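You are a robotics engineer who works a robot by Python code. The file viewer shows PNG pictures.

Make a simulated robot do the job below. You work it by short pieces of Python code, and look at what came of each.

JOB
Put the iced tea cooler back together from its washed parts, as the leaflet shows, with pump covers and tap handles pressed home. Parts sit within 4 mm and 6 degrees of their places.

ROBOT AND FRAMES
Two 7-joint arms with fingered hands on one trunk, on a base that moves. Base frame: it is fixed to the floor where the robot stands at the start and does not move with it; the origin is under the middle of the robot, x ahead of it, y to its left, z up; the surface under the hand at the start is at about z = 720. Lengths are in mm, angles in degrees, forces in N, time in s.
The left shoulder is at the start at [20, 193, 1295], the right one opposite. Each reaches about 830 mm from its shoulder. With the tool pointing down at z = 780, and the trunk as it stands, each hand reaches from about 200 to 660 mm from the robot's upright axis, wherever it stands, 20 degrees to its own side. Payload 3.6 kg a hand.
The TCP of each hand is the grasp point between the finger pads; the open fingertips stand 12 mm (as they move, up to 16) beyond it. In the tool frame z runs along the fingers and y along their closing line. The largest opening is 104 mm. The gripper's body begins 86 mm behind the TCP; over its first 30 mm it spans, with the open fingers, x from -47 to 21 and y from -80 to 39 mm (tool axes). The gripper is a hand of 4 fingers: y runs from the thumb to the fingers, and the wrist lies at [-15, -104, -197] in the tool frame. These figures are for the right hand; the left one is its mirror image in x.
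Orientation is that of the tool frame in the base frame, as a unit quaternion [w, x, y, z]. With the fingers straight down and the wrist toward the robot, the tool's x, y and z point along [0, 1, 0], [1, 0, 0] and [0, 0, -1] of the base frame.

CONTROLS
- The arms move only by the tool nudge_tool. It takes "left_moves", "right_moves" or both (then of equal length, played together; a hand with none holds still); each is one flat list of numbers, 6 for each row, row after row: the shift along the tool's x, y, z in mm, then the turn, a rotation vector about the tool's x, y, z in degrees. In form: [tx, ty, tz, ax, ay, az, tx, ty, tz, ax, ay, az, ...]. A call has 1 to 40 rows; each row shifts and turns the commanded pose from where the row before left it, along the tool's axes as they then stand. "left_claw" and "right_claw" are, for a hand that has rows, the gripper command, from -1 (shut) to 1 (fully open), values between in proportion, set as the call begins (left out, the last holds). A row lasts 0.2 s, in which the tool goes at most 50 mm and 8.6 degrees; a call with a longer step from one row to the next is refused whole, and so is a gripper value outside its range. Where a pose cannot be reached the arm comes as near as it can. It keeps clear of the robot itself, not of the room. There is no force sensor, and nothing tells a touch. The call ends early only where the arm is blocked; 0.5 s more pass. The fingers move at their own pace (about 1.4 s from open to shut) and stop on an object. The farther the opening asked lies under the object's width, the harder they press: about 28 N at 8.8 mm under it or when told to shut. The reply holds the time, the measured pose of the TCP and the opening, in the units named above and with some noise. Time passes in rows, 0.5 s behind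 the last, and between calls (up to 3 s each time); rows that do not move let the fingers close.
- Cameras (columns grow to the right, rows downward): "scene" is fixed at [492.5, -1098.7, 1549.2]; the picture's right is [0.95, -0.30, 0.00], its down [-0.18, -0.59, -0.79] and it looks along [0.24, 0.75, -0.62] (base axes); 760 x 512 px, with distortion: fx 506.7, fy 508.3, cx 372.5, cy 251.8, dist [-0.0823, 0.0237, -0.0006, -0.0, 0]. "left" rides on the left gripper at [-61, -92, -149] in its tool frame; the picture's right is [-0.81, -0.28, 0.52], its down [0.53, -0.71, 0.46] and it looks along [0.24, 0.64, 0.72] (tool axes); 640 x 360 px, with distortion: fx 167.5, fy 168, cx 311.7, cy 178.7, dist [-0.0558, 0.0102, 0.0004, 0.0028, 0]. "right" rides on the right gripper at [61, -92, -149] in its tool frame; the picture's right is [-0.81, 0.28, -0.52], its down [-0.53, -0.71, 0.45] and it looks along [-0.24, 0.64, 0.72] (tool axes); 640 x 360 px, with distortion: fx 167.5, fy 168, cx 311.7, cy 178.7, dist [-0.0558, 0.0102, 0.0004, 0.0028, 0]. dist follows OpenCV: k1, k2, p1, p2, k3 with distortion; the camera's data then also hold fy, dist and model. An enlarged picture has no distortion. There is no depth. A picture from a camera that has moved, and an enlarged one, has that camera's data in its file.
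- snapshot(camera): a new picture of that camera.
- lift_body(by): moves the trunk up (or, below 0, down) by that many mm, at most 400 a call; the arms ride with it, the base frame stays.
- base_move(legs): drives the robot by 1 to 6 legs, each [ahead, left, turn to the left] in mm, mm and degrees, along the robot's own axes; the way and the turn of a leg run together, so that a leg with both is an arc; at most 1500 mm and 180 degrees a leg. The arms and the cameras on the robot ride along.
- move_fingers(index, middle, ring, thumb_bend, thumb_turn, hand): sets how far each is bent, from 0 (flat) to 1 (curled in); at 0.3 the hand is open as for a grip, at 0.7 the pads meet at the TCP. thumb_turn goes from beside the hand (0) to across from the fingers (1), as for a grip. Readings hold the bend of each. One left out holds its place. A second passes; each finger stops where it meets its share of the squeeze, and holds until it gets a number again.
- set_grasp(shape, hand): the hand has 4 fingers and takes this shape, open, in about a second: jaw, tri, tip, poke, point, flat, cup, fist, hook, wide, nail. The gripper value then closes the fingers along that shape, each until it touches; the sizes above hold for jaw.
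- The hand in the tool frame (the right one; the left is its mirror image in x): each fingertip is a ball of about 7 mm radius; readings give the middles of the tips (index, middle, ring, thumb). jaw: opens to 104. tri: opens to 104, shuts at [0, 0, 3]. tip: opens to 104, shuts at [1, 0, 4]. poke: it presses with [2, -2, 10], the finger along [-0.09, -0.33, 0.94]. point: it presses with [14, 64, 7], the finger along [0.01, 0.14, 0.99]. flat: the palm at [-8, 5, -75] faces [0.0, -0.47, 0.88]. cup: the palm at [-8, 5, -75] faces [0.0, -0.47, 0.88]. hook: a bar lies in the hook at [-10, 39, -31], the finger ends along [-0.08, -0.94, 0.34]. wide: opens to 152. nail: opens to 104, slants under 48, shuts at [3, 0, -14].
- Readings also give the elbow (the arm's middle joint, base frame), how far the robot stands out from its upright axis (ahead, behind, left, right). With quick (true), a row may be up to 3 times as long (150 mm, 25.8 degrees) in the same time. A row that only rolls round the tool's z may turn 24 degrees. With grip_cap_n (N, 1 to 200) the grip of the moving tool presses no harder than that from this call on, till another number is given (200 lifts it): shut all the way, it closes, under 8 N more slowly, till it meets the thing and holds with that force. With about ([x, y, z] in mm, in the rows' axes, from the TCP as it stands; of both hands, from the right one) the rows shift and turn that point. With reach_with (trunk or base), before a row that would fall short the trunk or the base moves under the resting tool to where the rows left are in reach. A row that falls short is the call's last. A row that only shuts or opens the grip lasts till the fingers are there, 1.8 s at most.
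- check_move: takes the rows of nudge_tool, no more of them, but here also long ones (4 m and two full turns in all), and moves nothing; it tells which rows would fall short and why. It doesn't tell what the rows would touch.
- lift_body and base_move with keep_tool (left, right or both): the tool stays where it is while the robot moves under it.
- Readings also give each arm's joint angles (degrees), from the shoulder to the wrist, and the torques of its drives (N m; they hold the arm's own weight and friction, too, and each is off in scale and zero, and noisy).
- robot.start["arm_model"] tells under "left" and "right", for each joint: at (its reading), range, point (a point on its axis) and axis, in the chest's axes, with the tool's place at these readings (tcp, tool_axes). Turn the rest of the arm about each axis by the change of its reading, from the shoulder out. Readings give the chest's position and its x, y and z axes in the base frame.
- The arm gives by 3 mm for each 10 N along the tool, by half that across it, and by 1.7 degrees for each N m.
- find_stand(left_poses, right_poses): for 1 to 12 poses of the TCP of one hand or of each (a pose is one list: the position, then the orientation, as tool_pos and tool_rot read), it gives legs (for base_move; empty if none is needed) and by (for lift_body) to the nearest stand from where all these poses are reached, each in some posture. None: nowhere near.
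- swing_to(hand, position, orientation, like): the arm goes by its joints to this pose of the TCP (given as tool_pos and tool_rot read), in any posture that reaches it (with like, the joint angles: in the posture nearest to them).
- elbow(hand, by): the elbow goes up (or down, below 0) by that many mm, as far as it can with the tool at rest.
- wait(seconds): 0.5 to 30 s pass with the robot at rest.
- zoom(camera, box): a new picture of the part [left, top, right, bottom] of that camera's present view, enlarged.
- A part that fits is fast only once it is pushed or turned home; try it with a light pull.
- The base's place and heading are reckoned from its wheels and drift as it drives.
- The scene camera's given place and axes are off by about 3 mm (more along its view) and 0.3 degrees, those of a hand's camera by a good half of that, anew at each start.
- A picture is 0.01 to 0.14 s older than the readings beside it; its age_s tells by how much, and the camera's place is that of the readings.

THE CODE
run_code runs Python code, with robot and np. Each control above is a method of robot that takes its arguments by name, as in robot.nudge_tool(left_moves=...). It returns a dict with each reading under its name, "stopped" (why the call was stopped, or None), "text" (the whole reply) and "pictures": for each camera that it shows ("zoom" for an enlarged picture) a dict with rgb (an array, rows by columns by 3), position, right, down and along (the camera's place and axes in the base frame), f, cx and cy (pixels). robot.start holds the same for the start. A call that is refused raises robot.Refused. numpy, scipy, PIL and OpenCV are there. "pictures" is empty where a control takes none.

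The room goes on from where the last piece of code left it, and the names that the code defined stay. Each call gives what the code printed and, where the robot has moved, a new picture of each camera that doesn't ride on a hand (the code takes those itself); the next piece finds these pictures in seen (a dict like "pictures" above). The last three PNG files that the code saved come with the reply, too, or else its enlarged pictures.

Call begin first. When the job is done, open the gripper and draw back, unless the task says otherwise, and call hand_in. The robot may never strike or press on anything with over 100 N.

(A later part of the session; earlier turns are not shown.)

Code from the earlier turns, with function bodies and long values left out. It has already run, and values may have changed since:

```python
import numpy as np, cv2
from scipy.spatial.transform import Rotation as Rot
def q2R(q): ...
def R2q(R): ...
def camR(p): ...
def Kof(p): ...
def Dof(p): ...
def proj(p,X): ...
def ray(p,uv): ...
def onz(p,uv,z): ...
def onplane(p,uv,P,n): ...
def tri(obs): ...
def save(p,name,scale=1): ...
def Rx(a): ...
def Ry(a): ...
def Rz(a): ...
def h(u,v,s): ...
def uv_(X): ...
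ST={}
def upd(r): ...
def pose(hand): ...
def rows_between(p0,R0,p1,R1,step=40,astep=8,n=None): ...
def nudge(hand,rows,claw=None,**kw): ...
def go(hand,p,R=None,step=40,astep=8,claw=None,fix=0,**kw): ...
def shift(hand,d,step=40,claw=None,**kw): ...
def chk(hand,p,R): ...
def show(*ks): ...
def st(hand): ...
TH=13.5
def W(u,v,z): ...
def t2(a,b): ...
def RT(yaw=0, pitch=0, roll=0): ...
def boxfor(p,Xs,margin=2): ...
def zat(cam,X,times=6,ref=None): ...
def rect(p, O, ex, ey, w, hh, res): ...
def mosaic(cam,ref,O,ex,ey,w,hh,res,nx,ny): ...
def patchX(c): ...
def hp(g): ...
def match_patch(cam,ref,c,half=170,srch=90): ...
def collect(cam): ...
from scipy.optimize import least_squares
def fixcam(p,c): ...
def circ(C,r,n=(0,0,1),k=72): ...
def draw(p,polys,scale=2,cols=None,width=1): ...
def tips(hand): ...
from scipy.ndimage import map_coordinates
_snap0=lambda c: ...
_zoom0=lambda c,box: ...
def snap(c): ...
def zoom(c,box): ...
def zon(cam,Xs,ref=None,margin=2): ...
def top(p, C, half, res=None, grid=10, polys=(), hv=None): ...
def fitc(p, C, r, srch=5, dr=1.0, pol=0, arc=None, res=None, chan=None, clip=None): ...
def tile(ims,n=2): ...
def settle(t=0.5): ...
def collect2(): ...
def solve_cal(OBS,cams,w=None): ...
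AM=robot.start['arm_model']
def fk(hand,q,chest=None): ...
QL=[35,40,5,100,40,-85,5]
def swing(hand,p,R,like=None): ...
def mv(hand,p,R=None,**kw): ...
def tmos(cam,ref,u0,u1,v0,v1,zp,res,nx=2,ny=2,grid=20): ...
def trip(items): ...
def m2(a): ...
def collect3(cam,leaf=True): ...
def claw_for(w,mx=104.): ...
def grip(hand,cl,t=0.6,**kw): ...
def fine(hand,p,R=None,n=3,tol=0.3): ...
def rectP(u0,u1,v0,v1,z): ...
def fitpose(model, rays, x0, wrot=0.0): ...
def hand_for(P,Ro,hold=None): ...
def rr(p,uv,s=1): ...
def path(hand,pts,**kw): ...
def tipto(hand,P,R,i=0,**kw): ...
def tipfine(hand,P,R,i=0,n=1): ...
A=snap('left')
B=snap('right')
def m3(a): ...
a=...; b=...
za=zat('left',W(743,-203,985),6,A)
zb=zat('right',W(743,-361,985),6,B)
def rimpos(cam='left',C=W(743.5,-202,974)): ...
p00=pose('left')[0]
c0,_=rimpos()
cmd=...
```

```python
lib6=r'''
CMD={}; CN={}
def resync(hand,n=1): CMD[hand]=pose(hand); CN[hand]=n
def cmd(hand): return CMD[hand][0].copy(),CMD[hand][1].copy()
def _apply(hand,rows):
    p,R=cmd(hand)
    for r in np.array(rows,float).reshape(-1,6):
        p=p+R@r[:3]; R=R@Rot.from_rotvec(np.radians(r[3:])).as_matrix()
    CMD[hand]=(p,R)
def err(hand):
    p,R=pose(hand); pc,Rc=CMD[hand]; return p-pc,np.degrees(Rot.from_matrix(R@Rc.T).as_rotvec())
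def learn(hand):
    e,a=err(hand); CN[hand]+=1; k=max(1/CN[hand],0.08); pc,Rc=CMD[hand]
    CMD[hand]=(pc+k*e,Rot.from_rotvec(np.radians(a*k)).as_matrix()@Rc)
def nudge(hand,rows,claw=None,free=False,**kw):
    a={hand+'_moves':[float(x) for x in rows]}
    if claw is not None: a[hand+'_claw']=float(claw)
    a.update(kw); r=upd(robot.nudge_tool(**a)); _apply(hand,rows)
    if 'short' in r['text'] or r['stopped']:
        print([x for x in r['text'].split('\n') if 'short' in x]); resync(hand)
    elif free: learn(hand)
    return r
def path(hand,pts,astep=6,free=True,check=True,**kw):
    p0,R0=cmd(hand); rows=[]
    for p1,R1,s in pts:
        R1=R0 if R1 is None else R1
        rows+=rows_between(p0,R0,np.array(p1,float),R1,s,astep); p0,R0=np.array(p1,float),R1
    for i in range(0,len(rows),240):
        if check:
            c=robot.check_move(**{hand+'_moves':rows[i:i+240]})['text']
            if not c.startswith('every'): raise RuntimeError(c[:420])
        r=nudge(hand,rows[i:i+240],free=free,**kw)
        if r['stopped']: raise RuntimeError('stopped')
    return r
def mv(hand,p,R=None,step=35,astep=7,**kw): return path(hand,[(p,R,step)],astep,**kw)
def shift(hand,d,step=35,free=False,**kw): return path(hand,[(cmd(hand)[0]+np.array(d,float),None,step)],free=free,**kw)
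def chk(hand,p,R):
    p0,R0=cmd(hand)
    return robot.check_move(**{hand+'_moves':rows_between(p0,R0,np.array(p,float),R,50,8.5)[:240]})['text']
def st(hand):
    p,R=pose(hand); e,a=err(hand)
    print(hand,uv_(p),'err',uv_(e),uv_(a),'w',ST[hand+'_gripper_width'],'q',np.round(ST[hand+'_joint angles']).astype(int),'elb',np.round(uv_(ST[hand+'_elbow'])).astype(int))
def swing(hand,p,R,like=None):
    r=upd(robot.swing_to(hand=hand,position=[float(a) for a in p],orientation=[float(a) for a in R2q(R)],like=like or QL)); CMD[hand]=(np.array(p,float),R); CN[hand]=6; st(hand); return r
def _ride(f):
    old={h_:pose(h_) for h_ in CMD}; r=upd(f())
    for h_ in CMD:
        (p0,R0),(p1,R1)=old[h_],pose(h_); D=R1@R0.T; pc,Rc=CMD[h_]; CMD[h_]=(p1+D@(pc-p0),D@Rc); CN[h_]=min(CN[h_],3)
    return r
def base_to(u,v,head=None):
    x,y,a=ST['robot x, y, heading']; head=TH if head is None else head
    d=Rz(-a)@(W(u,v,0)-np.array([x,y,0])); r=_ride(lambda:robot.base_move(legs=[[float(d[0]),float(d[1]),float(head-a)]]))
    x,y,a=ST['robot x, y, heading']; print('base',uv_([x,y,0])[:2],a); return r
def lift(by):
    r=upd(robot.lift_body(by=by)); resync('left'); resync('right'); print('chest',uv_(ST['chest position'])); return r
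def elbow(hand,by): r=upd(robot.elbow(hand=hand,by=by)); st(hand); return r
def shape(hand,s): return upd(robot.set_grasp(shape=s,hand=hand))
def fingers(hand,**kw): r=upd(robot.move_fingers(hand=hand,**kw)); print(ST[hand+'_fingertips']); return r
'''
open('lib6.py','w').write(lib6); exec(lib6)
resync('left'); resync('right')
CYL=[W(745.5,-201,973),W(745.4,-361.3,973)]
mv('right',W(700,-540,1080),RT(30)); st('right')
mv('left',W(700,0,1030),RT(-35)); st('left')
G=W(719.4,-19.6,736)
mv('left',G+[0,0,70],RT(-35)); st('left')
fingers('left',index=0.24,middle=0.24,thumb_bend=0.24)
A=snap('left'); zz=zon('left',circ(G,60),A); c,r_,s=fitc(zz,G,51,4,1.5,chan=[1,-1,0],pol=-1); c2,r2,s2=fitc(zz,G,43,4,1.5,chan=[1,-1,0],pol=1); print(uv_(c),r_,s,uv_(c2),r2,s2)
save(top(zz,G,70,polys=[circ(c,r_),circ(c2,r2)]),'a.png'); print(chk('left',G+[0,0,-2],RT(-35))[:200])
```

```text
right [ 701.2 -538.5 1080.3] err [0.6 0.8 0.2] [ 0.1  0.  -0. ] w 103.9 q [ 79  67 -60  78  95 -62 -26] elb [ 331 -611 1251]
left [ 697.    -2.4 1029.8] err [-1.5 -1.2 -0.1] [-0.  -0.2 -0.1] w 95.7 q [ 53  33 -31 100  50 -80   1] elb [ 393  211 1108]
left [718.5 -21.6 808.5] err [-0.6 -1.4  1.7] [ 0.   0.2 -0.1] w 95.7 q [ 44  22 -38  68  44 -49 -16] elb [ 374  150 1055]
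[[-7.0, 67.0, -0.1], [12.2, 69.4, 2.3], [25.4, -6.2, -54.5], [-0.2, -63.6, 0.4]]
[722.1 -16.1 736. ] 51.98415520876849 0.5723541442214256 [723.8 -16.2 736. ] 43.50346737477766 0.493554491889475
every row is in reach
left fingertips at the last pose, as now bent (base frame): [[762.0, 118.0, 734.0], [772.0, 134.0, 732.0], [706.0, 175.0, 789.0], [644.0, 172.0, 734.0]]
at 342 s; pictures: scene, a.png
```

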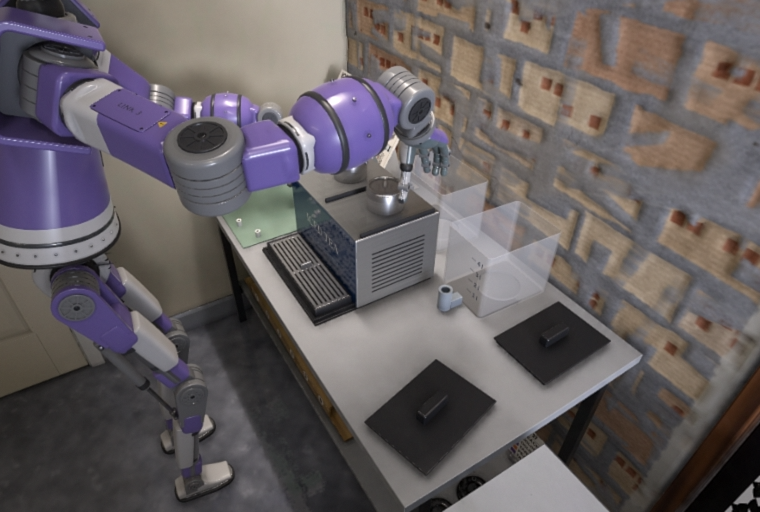

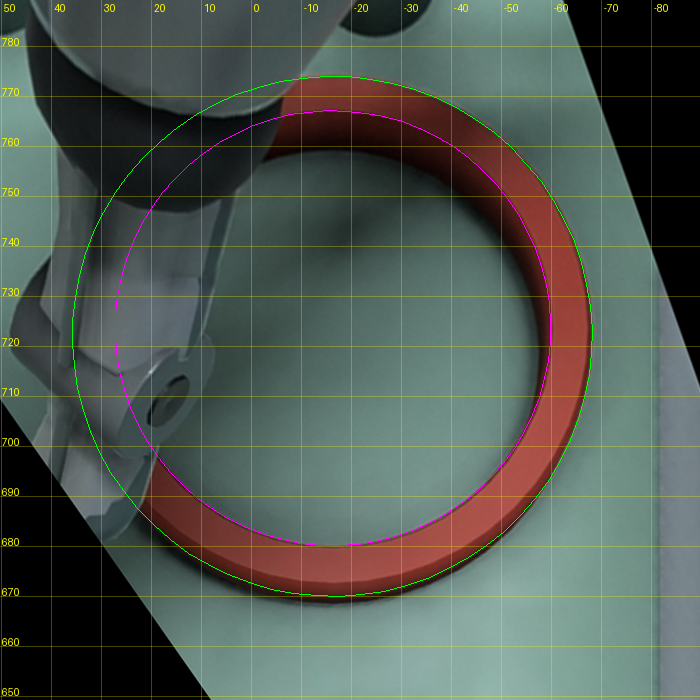

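```python
G=W(723.4,-16.2,736); Rk=RT(-35)
mv('left',G+[0,0,25],Rk,step=20); mv('left',G+[0,0,-0.5],Rk,step=6); st('left')
grip('left',-1,1.2,grip_cap_n=8); st('left'); P0=pose('left')
shift('left',[0,0,30],step=8); st('left'); print(ST['left_fingertips'])
A=snap('left'); G2=G+pose('left')[0]-P0[0]; zz=zon('left',circ(G2,60),A); c2,r2,s2=fitc(zz,G2,43.5,6,1,chan=[1,-1,0],pol=1); print(uv_(G2),uv_(c2),r2,s2)
save(top(zz,G2,70,polys=[circ(c2,r2)]),'a.png')
```

```text
left [722.1 -15.2 735.9] err [-1.   0.8  0.3] [ 0.   0.2 -0.1] w 115.8 q [ 46  14 -38  44  53 -36 -32] elb [ 386  108 1061]
grip 97.2 [[-9.1, 56.1, 4.3], [8.7, 55.7, 3.6], [25.5, -5.0, -64.8], [0.2, -57.1, 3.1]]
left [723.9 -15.1 737.8] err [0.7 0.9 2.2] [-0.1  0.2 -0.1] w 97.2 q [ 46  14 -38  45  53 -36 -32] elb [ 389  111 1055]
left [722.6 -17.7 765.8] err [-0.5 -1.7  0.2] [ 0.2  0.3 -0.2] w 97.2 q [ 45  18 -38  55  48 -42 -24] elb [ 380  130 1057]
[[-9.1, 56.1, 4.3], [8.7, 55.7, 3.6], [24.9, -4.4, -65.7], [0.2, -57.1, 3.1]]
[722.2 -18.8 764. ] [724.6 -18.  764. ] 43.90493675637768 0.36462770318160176
at 348 s; pictures: scene, a.png
```

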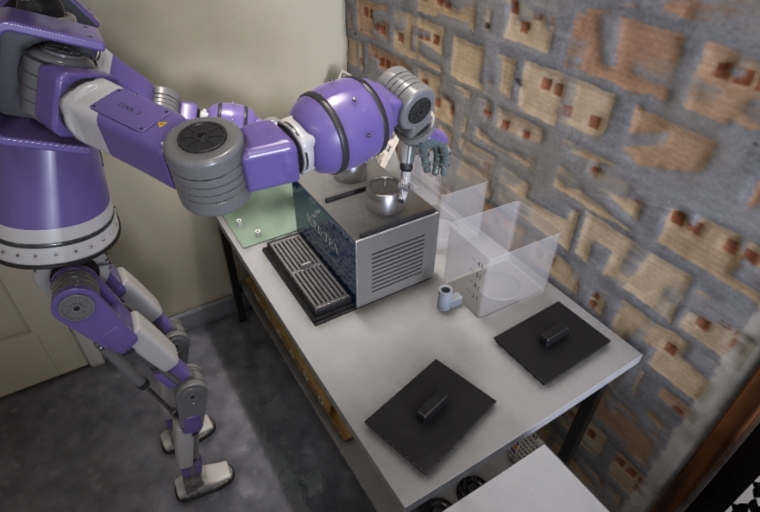

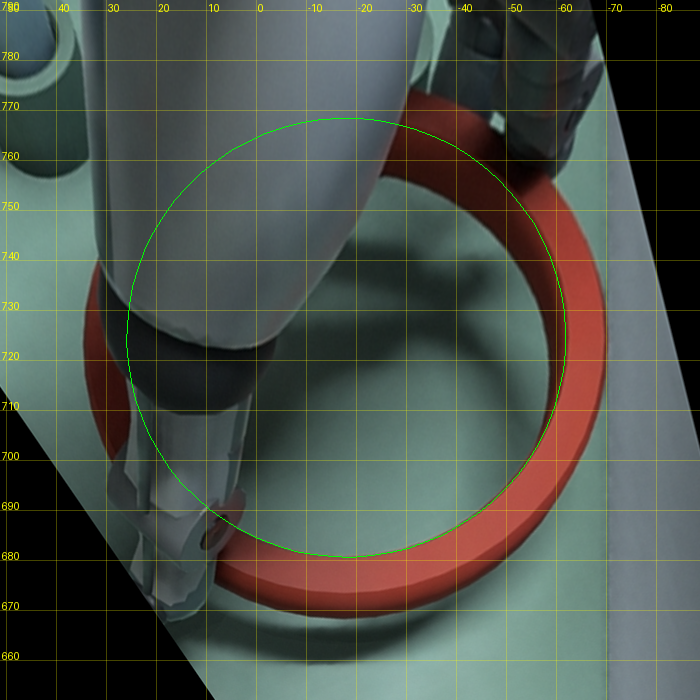

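```python
path('left',[(W(715,-5,830),Rk,25),(W(715,0,1035),Rk,35),(W(744.5,-201,1035),Rk,30),(W(744.5,-201,995),Rk,10)]); st('left'); print(ST['left_fingertips'])
mv('right',W(720,-470,1040),RT(50)); st('right')
A=snap('left'); B=snap('right'); p=pose('left')[0]
za=zon('left',circ(CYL[0],65),A); zb=zon('right',np.vstack([circ(CYL[0],65),circ(p,65)]),B)
save(tile([top(za,CYL[0],70,polys=[circ(CYL[0],40)]),top(za,p+[0,0,-1],70),top(zb,CYL[0],70,polys=[circ(CYL[0],40)]),top(zb,p+[0,0,-1],70)]),'a.png')
```

```text
left [ 745.2 -202.5  996.8] err [ 0.6 -1.2  1.5] [0.1 0.1 0.1] w 0.0 q [ 65   5 -46  73  34 -73  10] elb [ 459   58 1122]
[[-6.9, -2.3, 2.2], [9.6, -0.7, 3.1], [24.9, -6.4, -56.3], [1.1, -7.7, 3.4]]
right [ 720.2 -468.4 1040. ] err [ 0.1  1.1 -0. ] [0.1 0.  0. ] w 103.9 q [ 77  55 -60  69  99 -67 -45] elb [ 379 -576 1223]
at 354 s; pictures: scene, a.png
```

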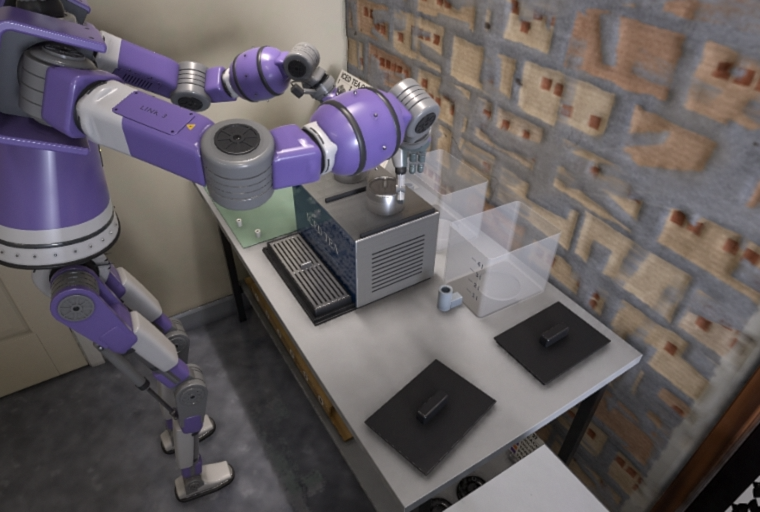

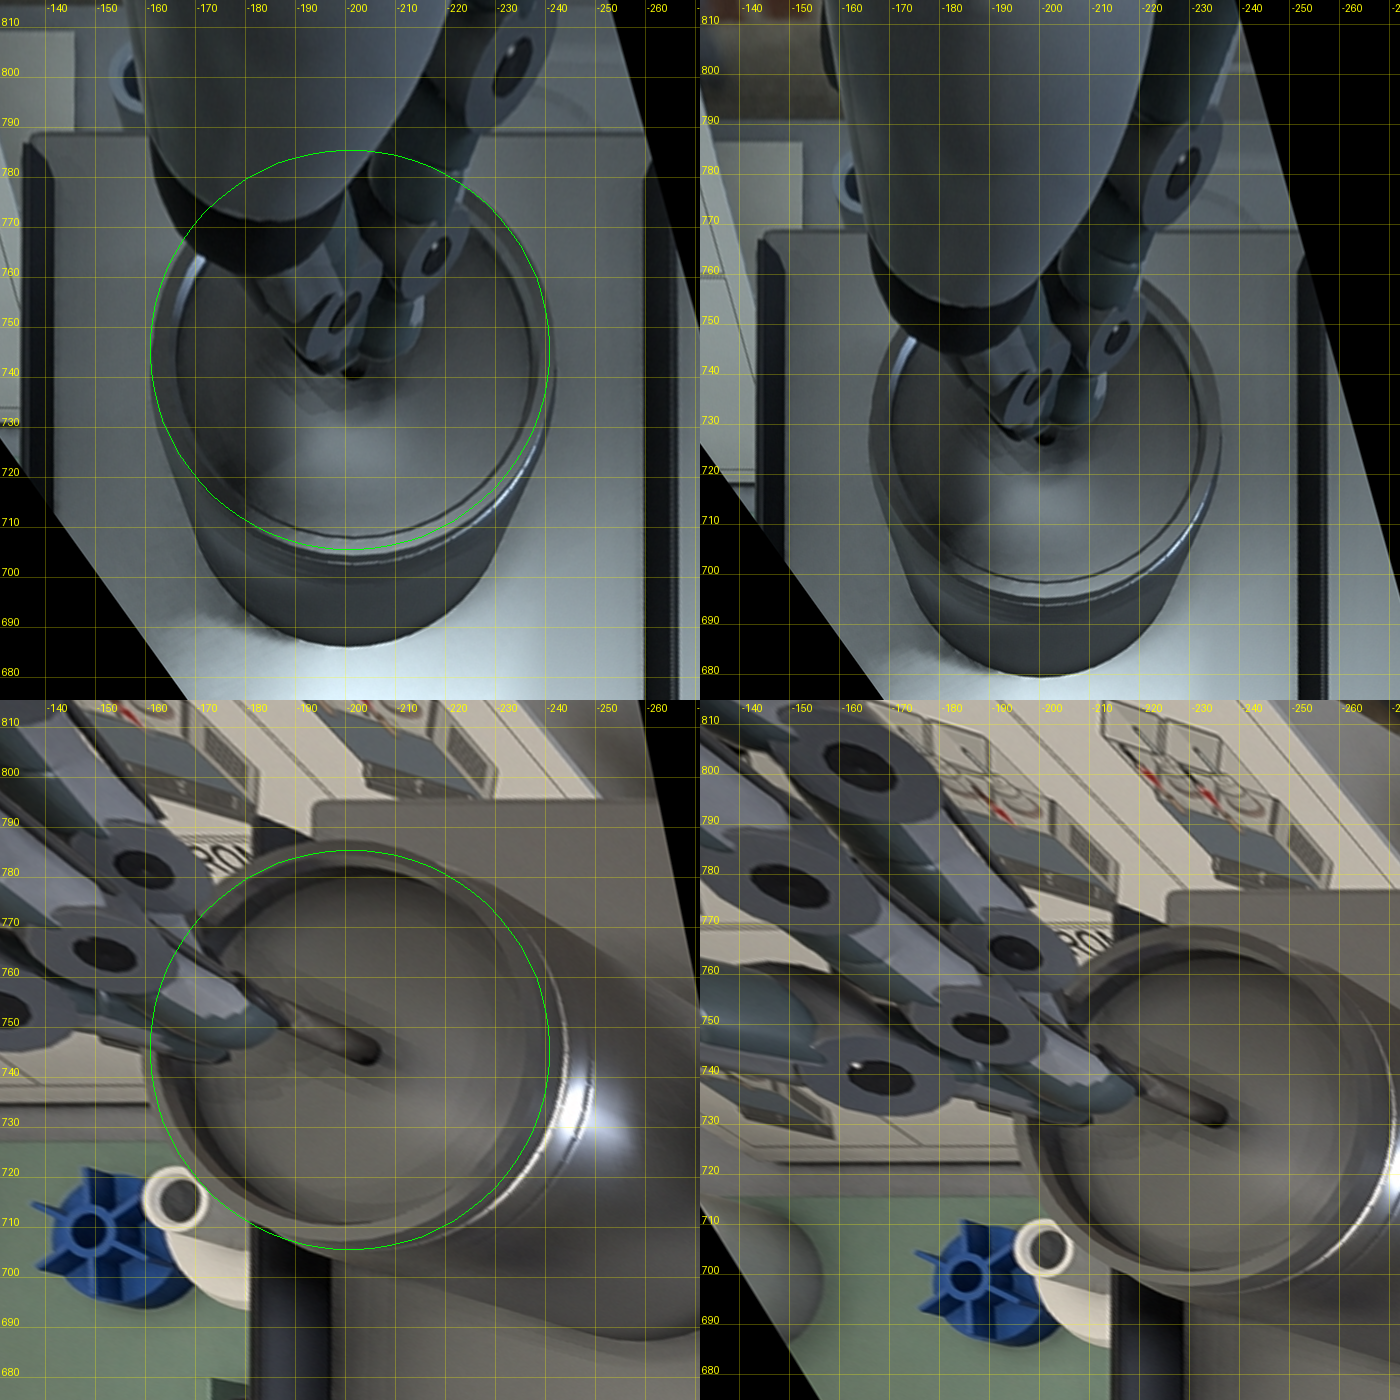

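```python
grip('left',claw_for(40),0.5); shift('left',[0,0,50],step=15)
mv('left',W(660,60,1030),RT(-10)); settle(); st('left')
A=snap('left'); save(A,'l.png',2)
save(tmos('left',A,460,880,-140,440,736,0.45,3,3),'a.png')
```

```text
grip 37.9 [[-9.7, 27.1, 5.2], [9.0, 27.4, 3.6], [25.5, -7.1, -54.9], [-0.1, -27.5, 3.0]]
left [ 659.5   60.5 1030.5] err [-0.4  0.5  0.5] [ 0.3  0.1 -0.2] w 37.9 q [ 44  41 -26 115  38 -87  27] elb [ 346  246 1102]
at 360 s; pictures: scene, l.png, a.png
```

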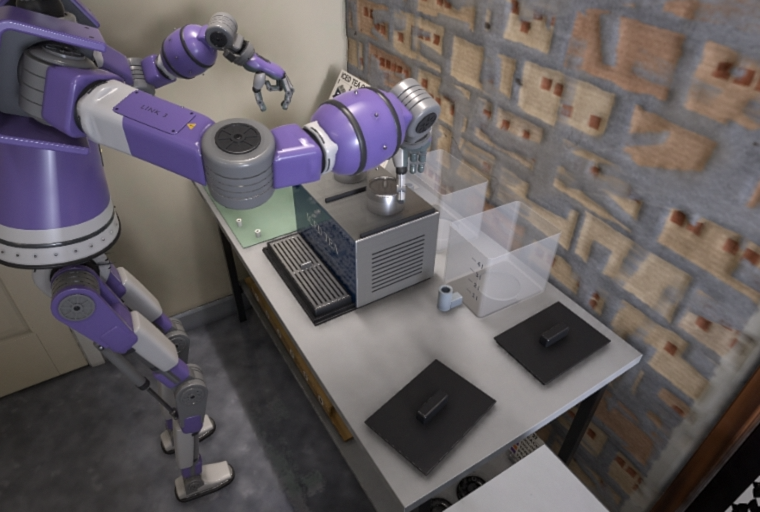

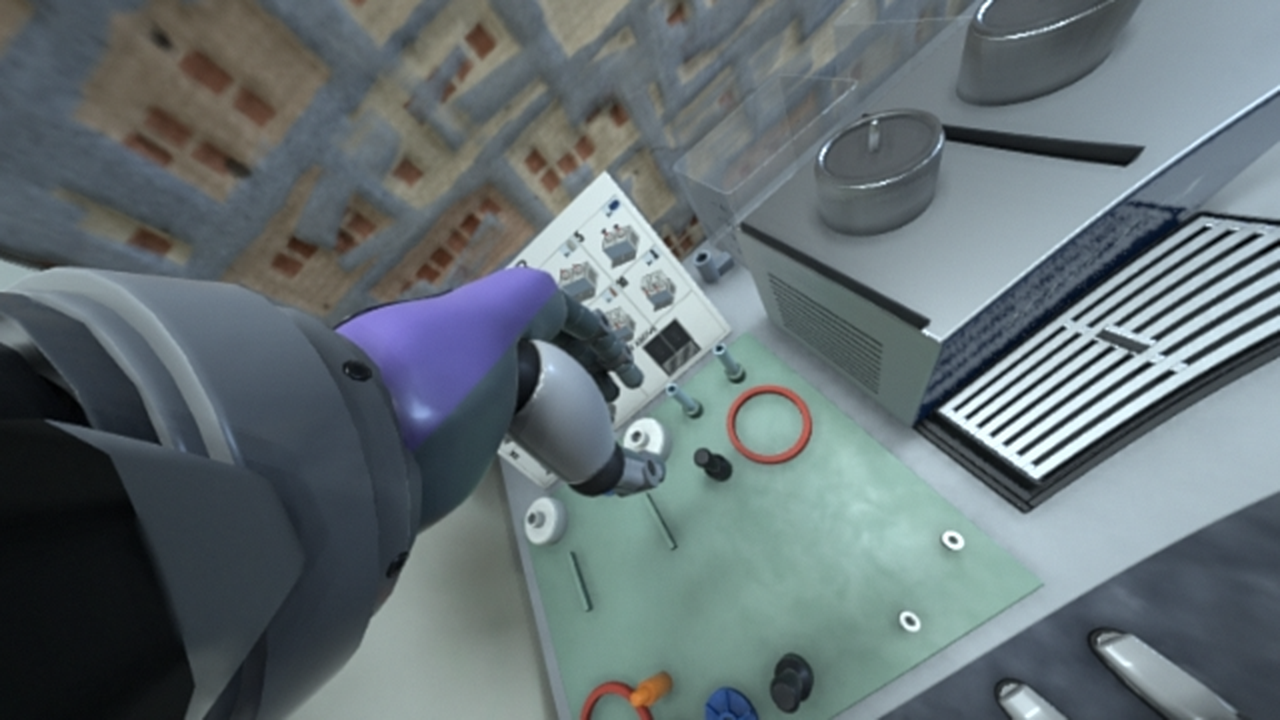

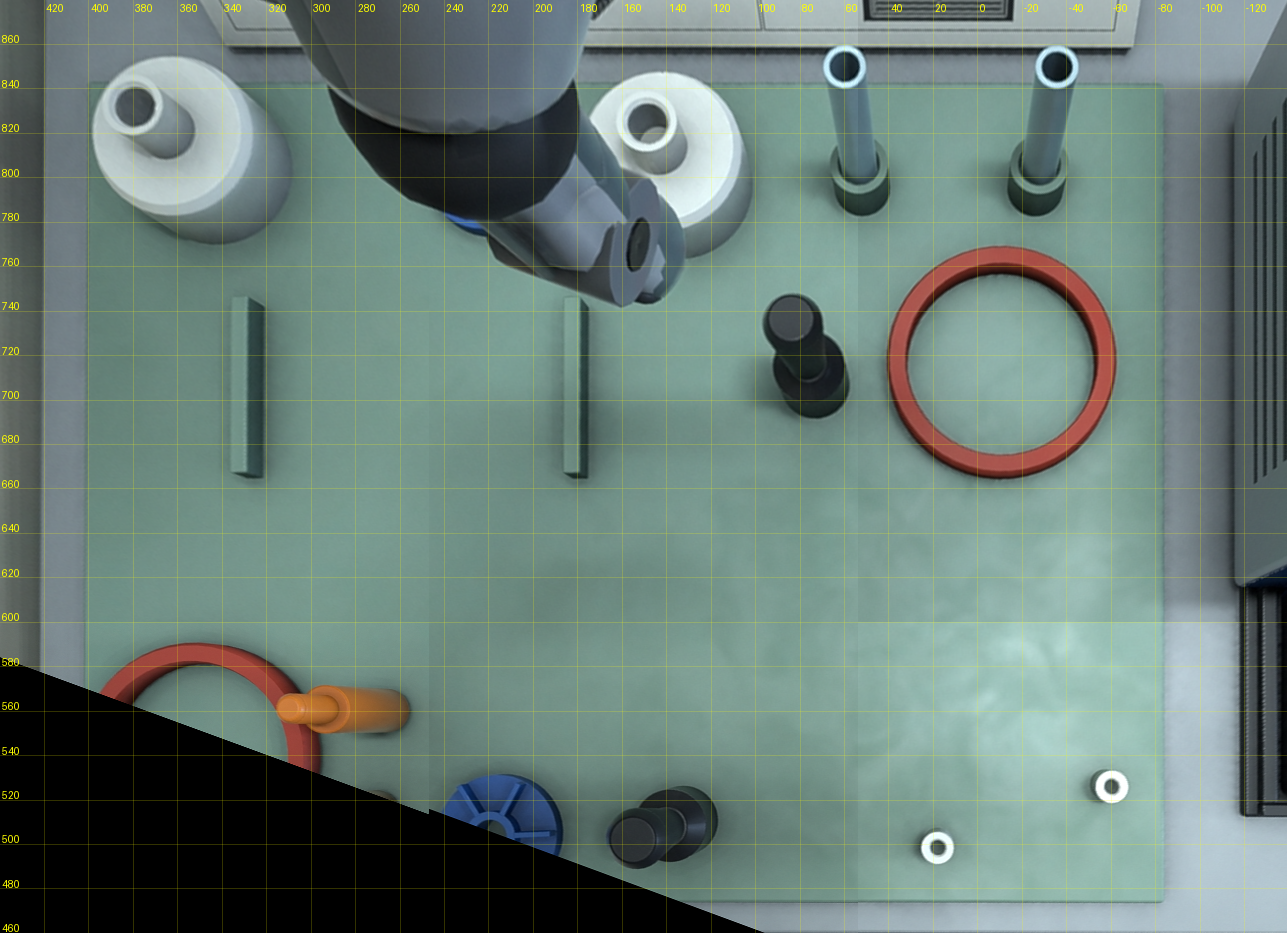

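```python
G=W(717.5,-11,735); Rk=RT(-35)
mv('left',G+[0,0,75],Rk,claw=1); fingers('left',index=0.265,middle=0.27,thumb_bend=0.24)
A=snap('left'); zz=zon('left',circ(G,60),A); c2,r2,s2=fitc(zz,G,43.5,5,1.0,chan=[1,-1,0],pol=1,arc=(150,360)); print(uv_(c2),r2,s2)
a=top(zz,G,70,polys=[circ(c2,r2)])
G=c2
mv('right',W(640,-560,900),RT(0)); 
mv('left',G+[0,0,20],Rk,step=15); mv('left',G+[0,0,5],Rk,step=5)
for k in range(5):
    shift('left',[0,0,-1.5]); e,a_=err('left'); print(round(cmd('left')[0][2],1),pose('left')[0][2],uv_(e),uv_(a_),ST['left_joint torques'],[t[2] for t in ST['left_fingertips']])
    if e[2]>2.5: break
A=snap('left'); zz=zon('left',circ(G,60),A); c3,r3,s3=fitc(zz,G,43.5,5,1.0,chan=[1,-1,0],pol=1,arc=(150,360)); print(uv_(c3),r3,s3)
save(tile([a,top(zz,G,70,polys=[circ(c3,r3)])]),'a.png')
```

```text
[[-6.5, 59.8, 2.2], [10.5, 63.3, 3.7], [25.5, -7.1, -54.9], [1.0, -64.9, 0.1]]
[721.2  -9.3 735. ] 43.70993831533755 0.7438889524789808
738.4 738.5 [-0.6 -0.6  0.1] [ 0.1  0.  -0.1] [15.06, 0.92, 3.66, 3.64, 0.14, 0.56, -0.01] [2.8, 3.7, -54.9, 0.1]
736.9 737.3 [ 0.6 -0.4  0.4] [ 0.1  0.  -0.1] [14.64, 1.54, 3.69, 4.1, 0.09, 0.61, 0.03] [2.4, 3.7, -54.9, 0.1]
735.4 737.7 [ 0.1 -1.5  2.3] [ 0.1  0.  -0.1] [14.94, 1.07, 3.59, 3.88, 0.14, 0.6, -0.01] [2.4, 3.7, -54.9, 0.1]
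733.9 735.0 [ 0.8 -0.5  1.1] [ 0.   0.  -0.1] [14.08, 1.68, 3.5, 3.93, 0.09, 0.56, 0.04] [2.9, 3.7, -54.9, 0.1]
732.4 734.0 [ 1.  -0.1  1.6] [-0.3 -0.5 -0.1] [11.69, 1.98, 2.84, 2.74, -0.06, 0.1, -0.03] [3.1, 3.7, -54.9, 0.1]
[723.1 -10.9 735. ] 43.75996238831186 0.6629112099941352
at 371 s; pictures: scene, a.png
```

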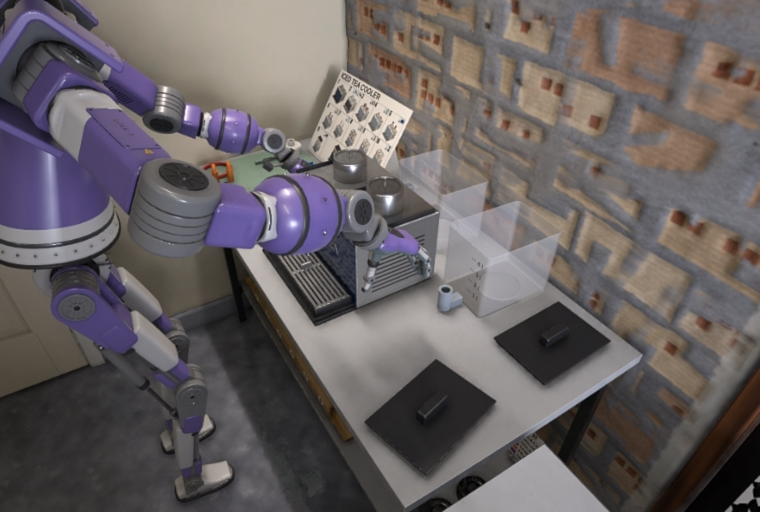

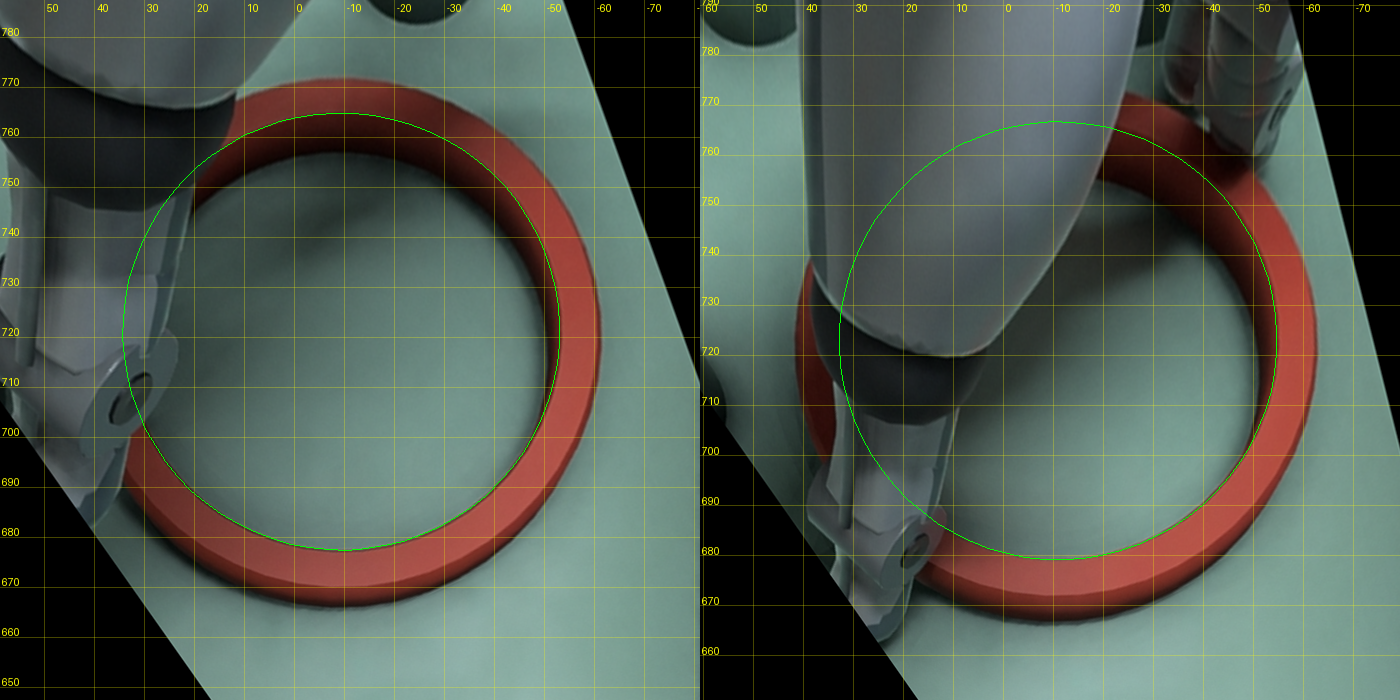

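```python
shift('left',[0,0,1.0]); grip('left',-1,1.2,grip_cap_n=10); st('left'); print(ST['left_joint torques']); P0=pose('left')
shift('left',[0,0,12],step=4); st('left'); ims=[]
for k in range(4):
    print(ST['clock'],ST['left_gripper_width'],ST['left_fingertips'])
    p,R=pose('left'); G2=p+[0,0,0.5]; zz=zon('left',circ(G2,60),A); c2,r2,s2=fitc(zz,G2,43.7,6,1,chan=[1,-1,0],pol=1,arc=(150,330)); print(R.T@(c2-p),r2,s2)
    ims.append(top(zz,G2,70,polys=[circ(c2,r2)])); settle(3)
save(tile([ims[0],ims[-1]]),'a.png')
```

```text
grip 94.2 [[-8.5, 54.6, 4.6], [9.6, 53.3, 2.6], [25.0, -5.7, -60.0], [0.1, -60.2, 1.0]]
left [722.  -10.5 736. ] err [ 0.8 -1.5  2.6] [-0.1 -0.5 -0.1] w 94.2 q [ 46  16 -40  45  56 -35 -33] elb [ 387  120 1057]
[11.76, 1.94, 2.58, 2.15, -0.11, -0.01, -0.04]
left [721.3 -10.1 745.6] err [ 0.1 -1.   0.2] [ 0.   0.  -0.1] w 98.4 q [ 46  17 -41  49  54 -37 -29] elb [ 382  126 1057]
375.2 98.4 [[-8.5, 54.6, 4.6], [8.8, 51.9, 4.3], [25.3, -5.5, -66.4], [0.1, -60.2, 1.0]]
[-2.2 -2.4 -0.5] 43.08604573151814 0.7554446647554994
378.2 98.7 [[-8.5, 54.6, 4.6], [8.8, 51.9, 4.3], [25.3, -5.5, -66.4], [0.1, -60.2, 1.0]]
[-2.1 -2.4 -0.5] 43.063543788010804 0.7574899190767527
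381.2 99.7 [[-8.8, 53.0, 4.8], [9.7, 51.2, 4.1], [25.1, -4.1, -66.4], [-0.1, -60.9, 1.1]]
[-2.7 -3.2 -0.5] 42.946507557934666 0.7617301341448297
384.2 99.6 [[-8.8, 53.0, 4.8], [9.0, 51.4, 3.1], [25.1, -4.1, -66.4], [0.5, -61.1, 1.0]]
[-2.3 -3.1 -0.5] 42.89158734952386 0.7633211095849844
at 387 s; pictures: scene, a.png
```

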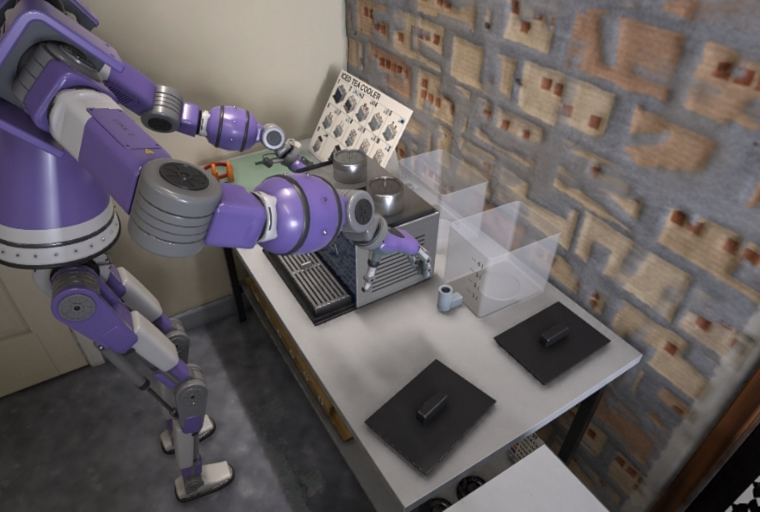

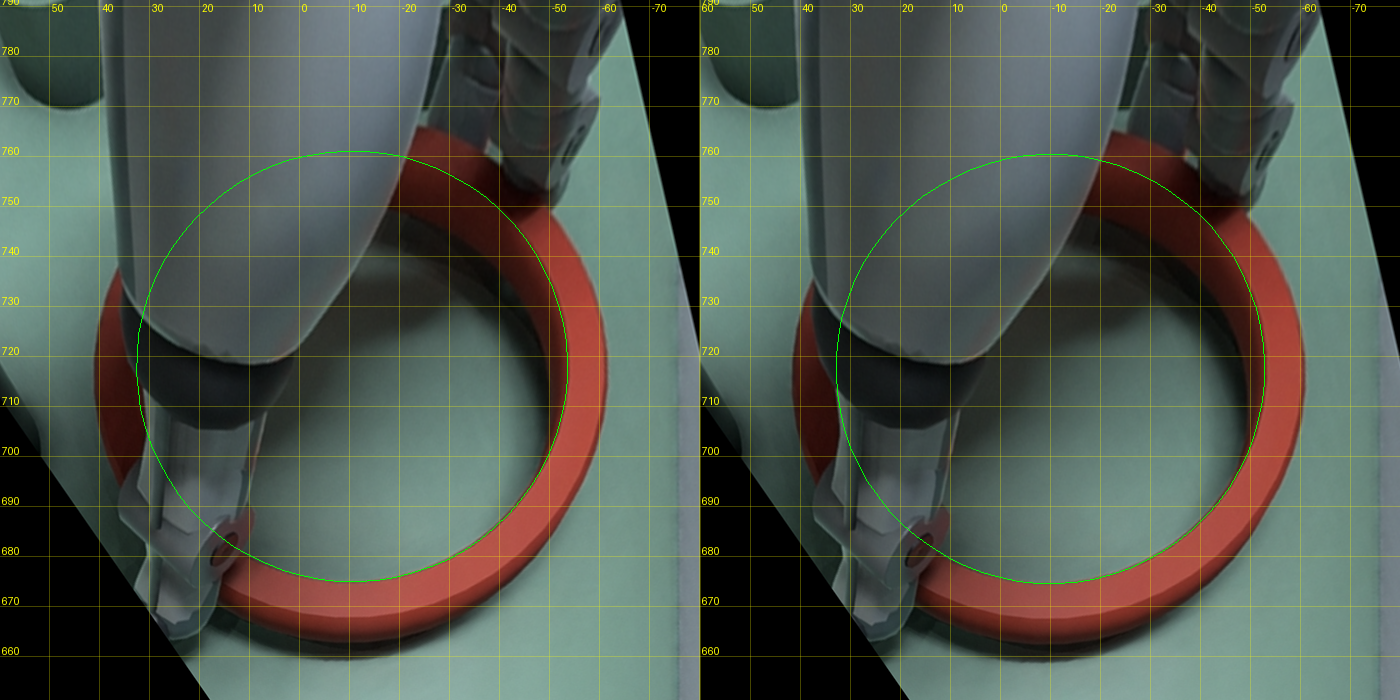

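```python
path('left',[(W(650,10,745),Rk,20),(W(650,10,738),Rk,3)]); print(ST['left_gripper_width']); fingers('left',index=0.25,middle=0.26,thumb_bend=0.22)
shift('left',[0,0,70],step=20)
G=W(647,10,735); A=snap('left'); zz=zon('left',circ(G,65),A); c2,r2,s2=fitc(zz,G,43.7,8,0.5,chan=[1,-1,0],pol=1,arc=(150,360)); print(uv_(c2),r2,s2)
save(top(zz,G,70,polys=[circ(c2,r2)]),'a.png')
```

```text
99.6
[[-7.1, 59.3, 2.9], [10.4, 65.1, 2.7], [25.1, -4.1, -66.4], [1.3, -66.6, -0.7]]
[645.4  11.  735. ] 43.70888223134179 0.7481287758568335
at 391 s; pictures: scene, a.png
```

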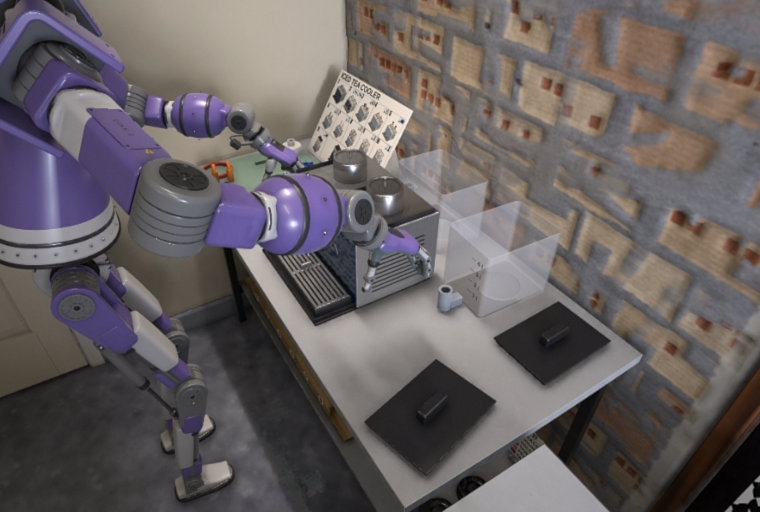

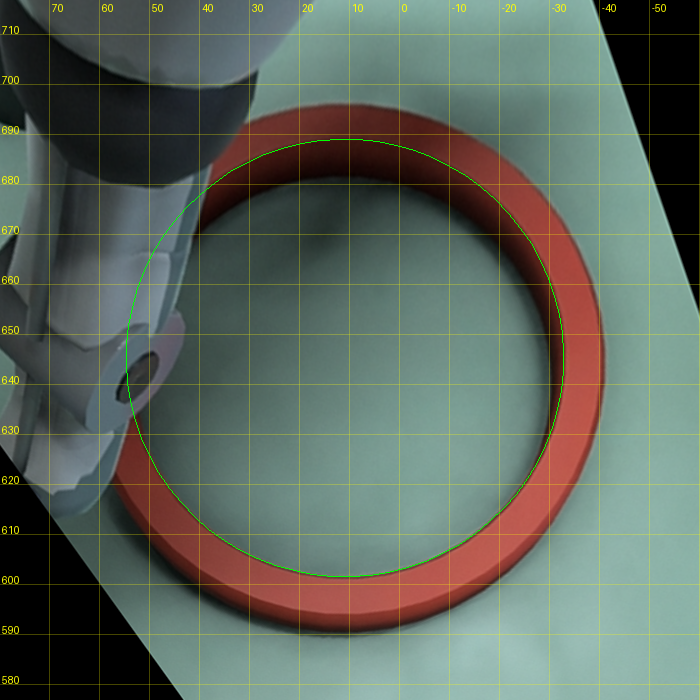

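```python
lib7=r'''
def jac(hand,P=None):
    m=AM[hand]; q=ST[hand+'_joint angles']; R=np.eye(3); t=np.zeros(3); cp,cR=np.array(ST['chest position']),np.array(ST['chest axes']).T
    P=pose(hand)[0] if P is None else P; J=[]
    for i in range(7):
        a=np.array(m['axis'][i]); a=a/np.linalg.norm(a); p=np.array(m['point'][i])
        J.append(np.cross(cR@R@a,P-(cp+cR@(R@p+t)))/1000.)
        Ri=Rot.from_rotvec(a*np.radians(q[i]-m['at'][i])).as_matrix(); t=R@(p-Ri@p)+t; R=R@Ri
    return np.array(J)
SIG=np.array([.7,.7,.35,.35,.05,.05,.04]); TARE={}
def tare(hand): TARE[hand]=np.array(ST[hand+'_joint torques'])
def force(hand,P=None):
    J=jac(hand,P)/SIG[:,None]; d=-(np.array(ST[hand+'_joint torques'])-TARE[hand])/SIG
    return np.linalg.solve(J.T@J+np.diag([1/25.,1/25.,1/400.]),J.T@d)
def down(hand,dist,step=1.0,fmax=3.0,verbose=True,d=(0,0,-1),retare=True):
    if retare: tare(hand)
    s=0; F=np.zeros(3); d=np.array(d,float)
    while s<dist-1e-6:
        k=min(step,dist-s); shift(hand,d*k,step=max(1.,k/2),check=False); s+=k; F=force(hand)
        if verbose: print('  cmd z %.1f'%cmd(hand)[0][2],'z',pose(hand)[0][2],'err',uv_(err(hand)[0]),'F',uv_(F))
        if -F@d>fmax: return True
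    return False
'''
open('lib7.py','w').write(lib7); exec(lib7)
G=c2.copy(); Pp=G+Rk@np.array([0,47,0]); 
grip('left',claw_for(22),0.8)
mv('left',Pp+[0,0,25],Rk,step=15); mv('left',Pp+[0,0,5],Rk,step=5); st('left')
down('left',8,1.5,2.5)
A=snap('left'); zz=zon('left',circ(G,65),A); save(zz,'a.png',1.5)
```

```text
grip 23.5 [[-9.5, 17.9, 4.4], [8.9, 18.3, 4.3], [24.5, -6.9, -53.8], [0.6, -19.2, 2.8]]
left [684.3 -15.  739.8] err [ 0.4  0.9 -0.2] [ 0.  -0.  -0.1] w 23.5 q [ 39  22 -42  62  47 -38 -19] elb [ 354  148 1041]
  cmd z 738.5 z 738.3 err [-1.  -0.1 -0.2] F [-0.4 -0.1  0.8]
  cmd z 737.0 z 736.2 err [-0.2  0.  -0.8] F [-0.   0.1  0.5]
  cmd z 735.5 z 736.0 err [-0.2 -0.5  0.5] F [0.7 0.4 2.4]
  cmd z 734.0 z 736.6 err [-0.5 -0.3  2.6] F [-0.2  0.7  6.7]
at 400 s; pictures: scene, a.png
```

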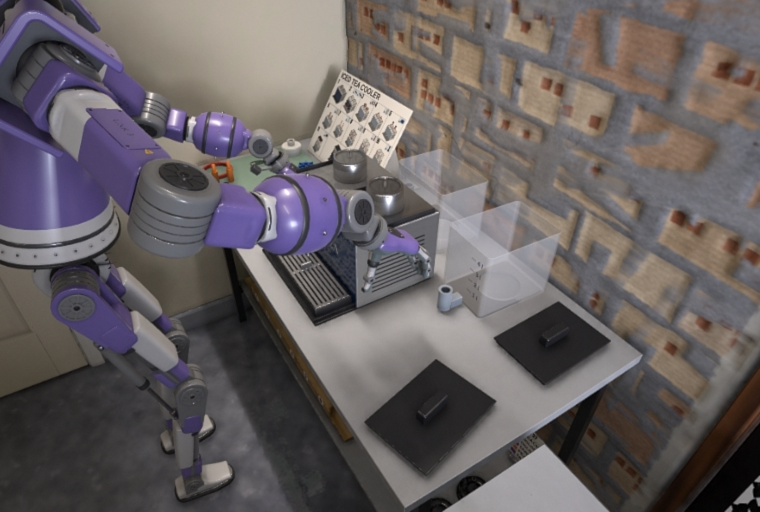

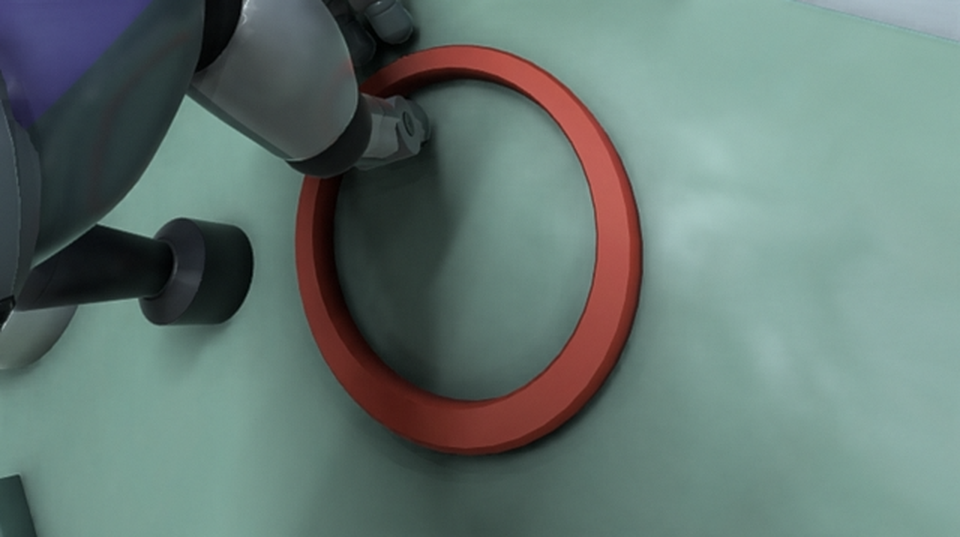

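```python
shift('left',[0,0,1.7]); grip('left',-1,1.0,grip_cap_n=10); st('left'); print(force('left')); P0=pose('left')
shift('left',[0,0,15],step=4); st('left'); ims=[]
def fit3(p,C,r,n=(0,0,1),pol=1,chan=[1,-1,0],arc=(0,358),w=2.0,free_r=False):
    # circle of known radius in space, from one picture: centre and tilt
    g=(p['rgb'].astype(np.float32)@np.array(chan,np.float32)); g=cv2.GaussianBlur(g,(0,0),1.2)
    t=np.radians(np.linspace(*arc,120)); x=np.r_[C,0,0.]
    def pts(x,rr): return x[:3]+(Rot.from_rotvec(np.radians([x[3],x[4],0])).as_matrix()@np.c_[rr*np.cos(t),rr*np.sin(t),0*t].T).T
    for ww in (w,w/2,w/3):
        ds=np.linspace(-ww,ww,41); UV=np.array([proj(p,pts(x,r+d)) for d in ds]); prof=map_coordinates(g,[UV[...,1],UV[...,0]],order=1)
        dp=np.gradient(prof,axis=0)*pol; k=dp.argmax(0); s_=dp.max(0); ok=(s_>0.35*np.percentile(s_,80))&(k>1)&(k<39)
        obs=UV[k,np.arange(len(t))][ok]; nr=(UV[-1]-UV[0])[ok]; tg=np.gradient(UV[20],axis=0)[ok]; nr=np.c_[tg[:,1],-tg[:,0]]; nr/=np.linalg.norm(nr,axis=1)[:,None]
        s=least_squares(lambda x:((proj(p,pts(x,r))[ok]-obs)*nr).sum(1),x,loss='soft_l1',f_scale=0.5); x=s.x
    return x,pts(x,r),np.median(np.abs(s.fun)),ok.sum()
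for k in range(4):
    print(ST['clock'],ST['left_gripper_width'],ST['left_fingertips'])
    p,R=pose('left'); G2=p+R@np.array([0,-47,1.5]); zz=zon('left',circ(G2,62),A); c2,r2,s2=fitc(zz,G2,43.7,6,2,chan=[1,-1,0],pol=1,arc=(150,330)); print(R.T@(c2-p),r2,s2)
    ims.append(top(zz,G2,70,polys=[circ(c2,r2)])); settle(3)
save(tile([ims[0],ims[-1]]),'a.png')
```

```text
grip 2.5 [[-9.2, 7.6, 3.3], [8.5, 6.9, 4.2], [25.1, -6.4, -64.2], [0.4, -9.7, 3.2]]
left [682.  -15.5 735.8] err [-1.9  0.3  0.1] [ 0.  -0.  -0.1] w 2.5 q [ 39  21 -42  61  47 -37 -19] elb [ 352  145 1038]
[-1.   0.5  4.3]
left [683.9 -15.5 751.4] err [-0.   0.4  0.7] [ 0.  -0.1 -0.1] w 1.0 q [ 39  23 -42  65  46 -40 -17] elb [ 350  152 1043]
404.1 1.0 [[-9.2, 7.6, 3.3], [8.4, 8.0, 5.2], [24.9, -4.2, -66.2], [-0.3, -10.8, 4.0]]
[ -1.8 -47.9   1.5] 43.154044482862574 0.7880422332948083
407.1 1.6 [[-9.2, 7.6, 3.3], [8.7, 8.6, 4.2], [24.9, -4.2, -66.2], [-0.3, -10.8, 4.0]]
[ -5.5 -48.5   1.5] 42.18425492330415 0.7887581360243634
410.1 1.2 [[-9.2, 7.6, 3.3], [8.7, 8.6, 4.2], [24.9, -4.2, -66.2], [-0.3, -10.5, 2.6]]
[ -3.8 -47.8   1.5] 42.7114124382383 0.784666069276748
413.1 2.6 [[-8.7, 7.0, 3.7], [7.8, 7.9, 3.9], [24.9, -4.2, -66.2], [-0.4, -11.4, 2.4]]
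[ -1.8 -48.2   1.5] 42.89990870637604 0.7782682682398357
at 416 s; pictures: scene, a.png
```

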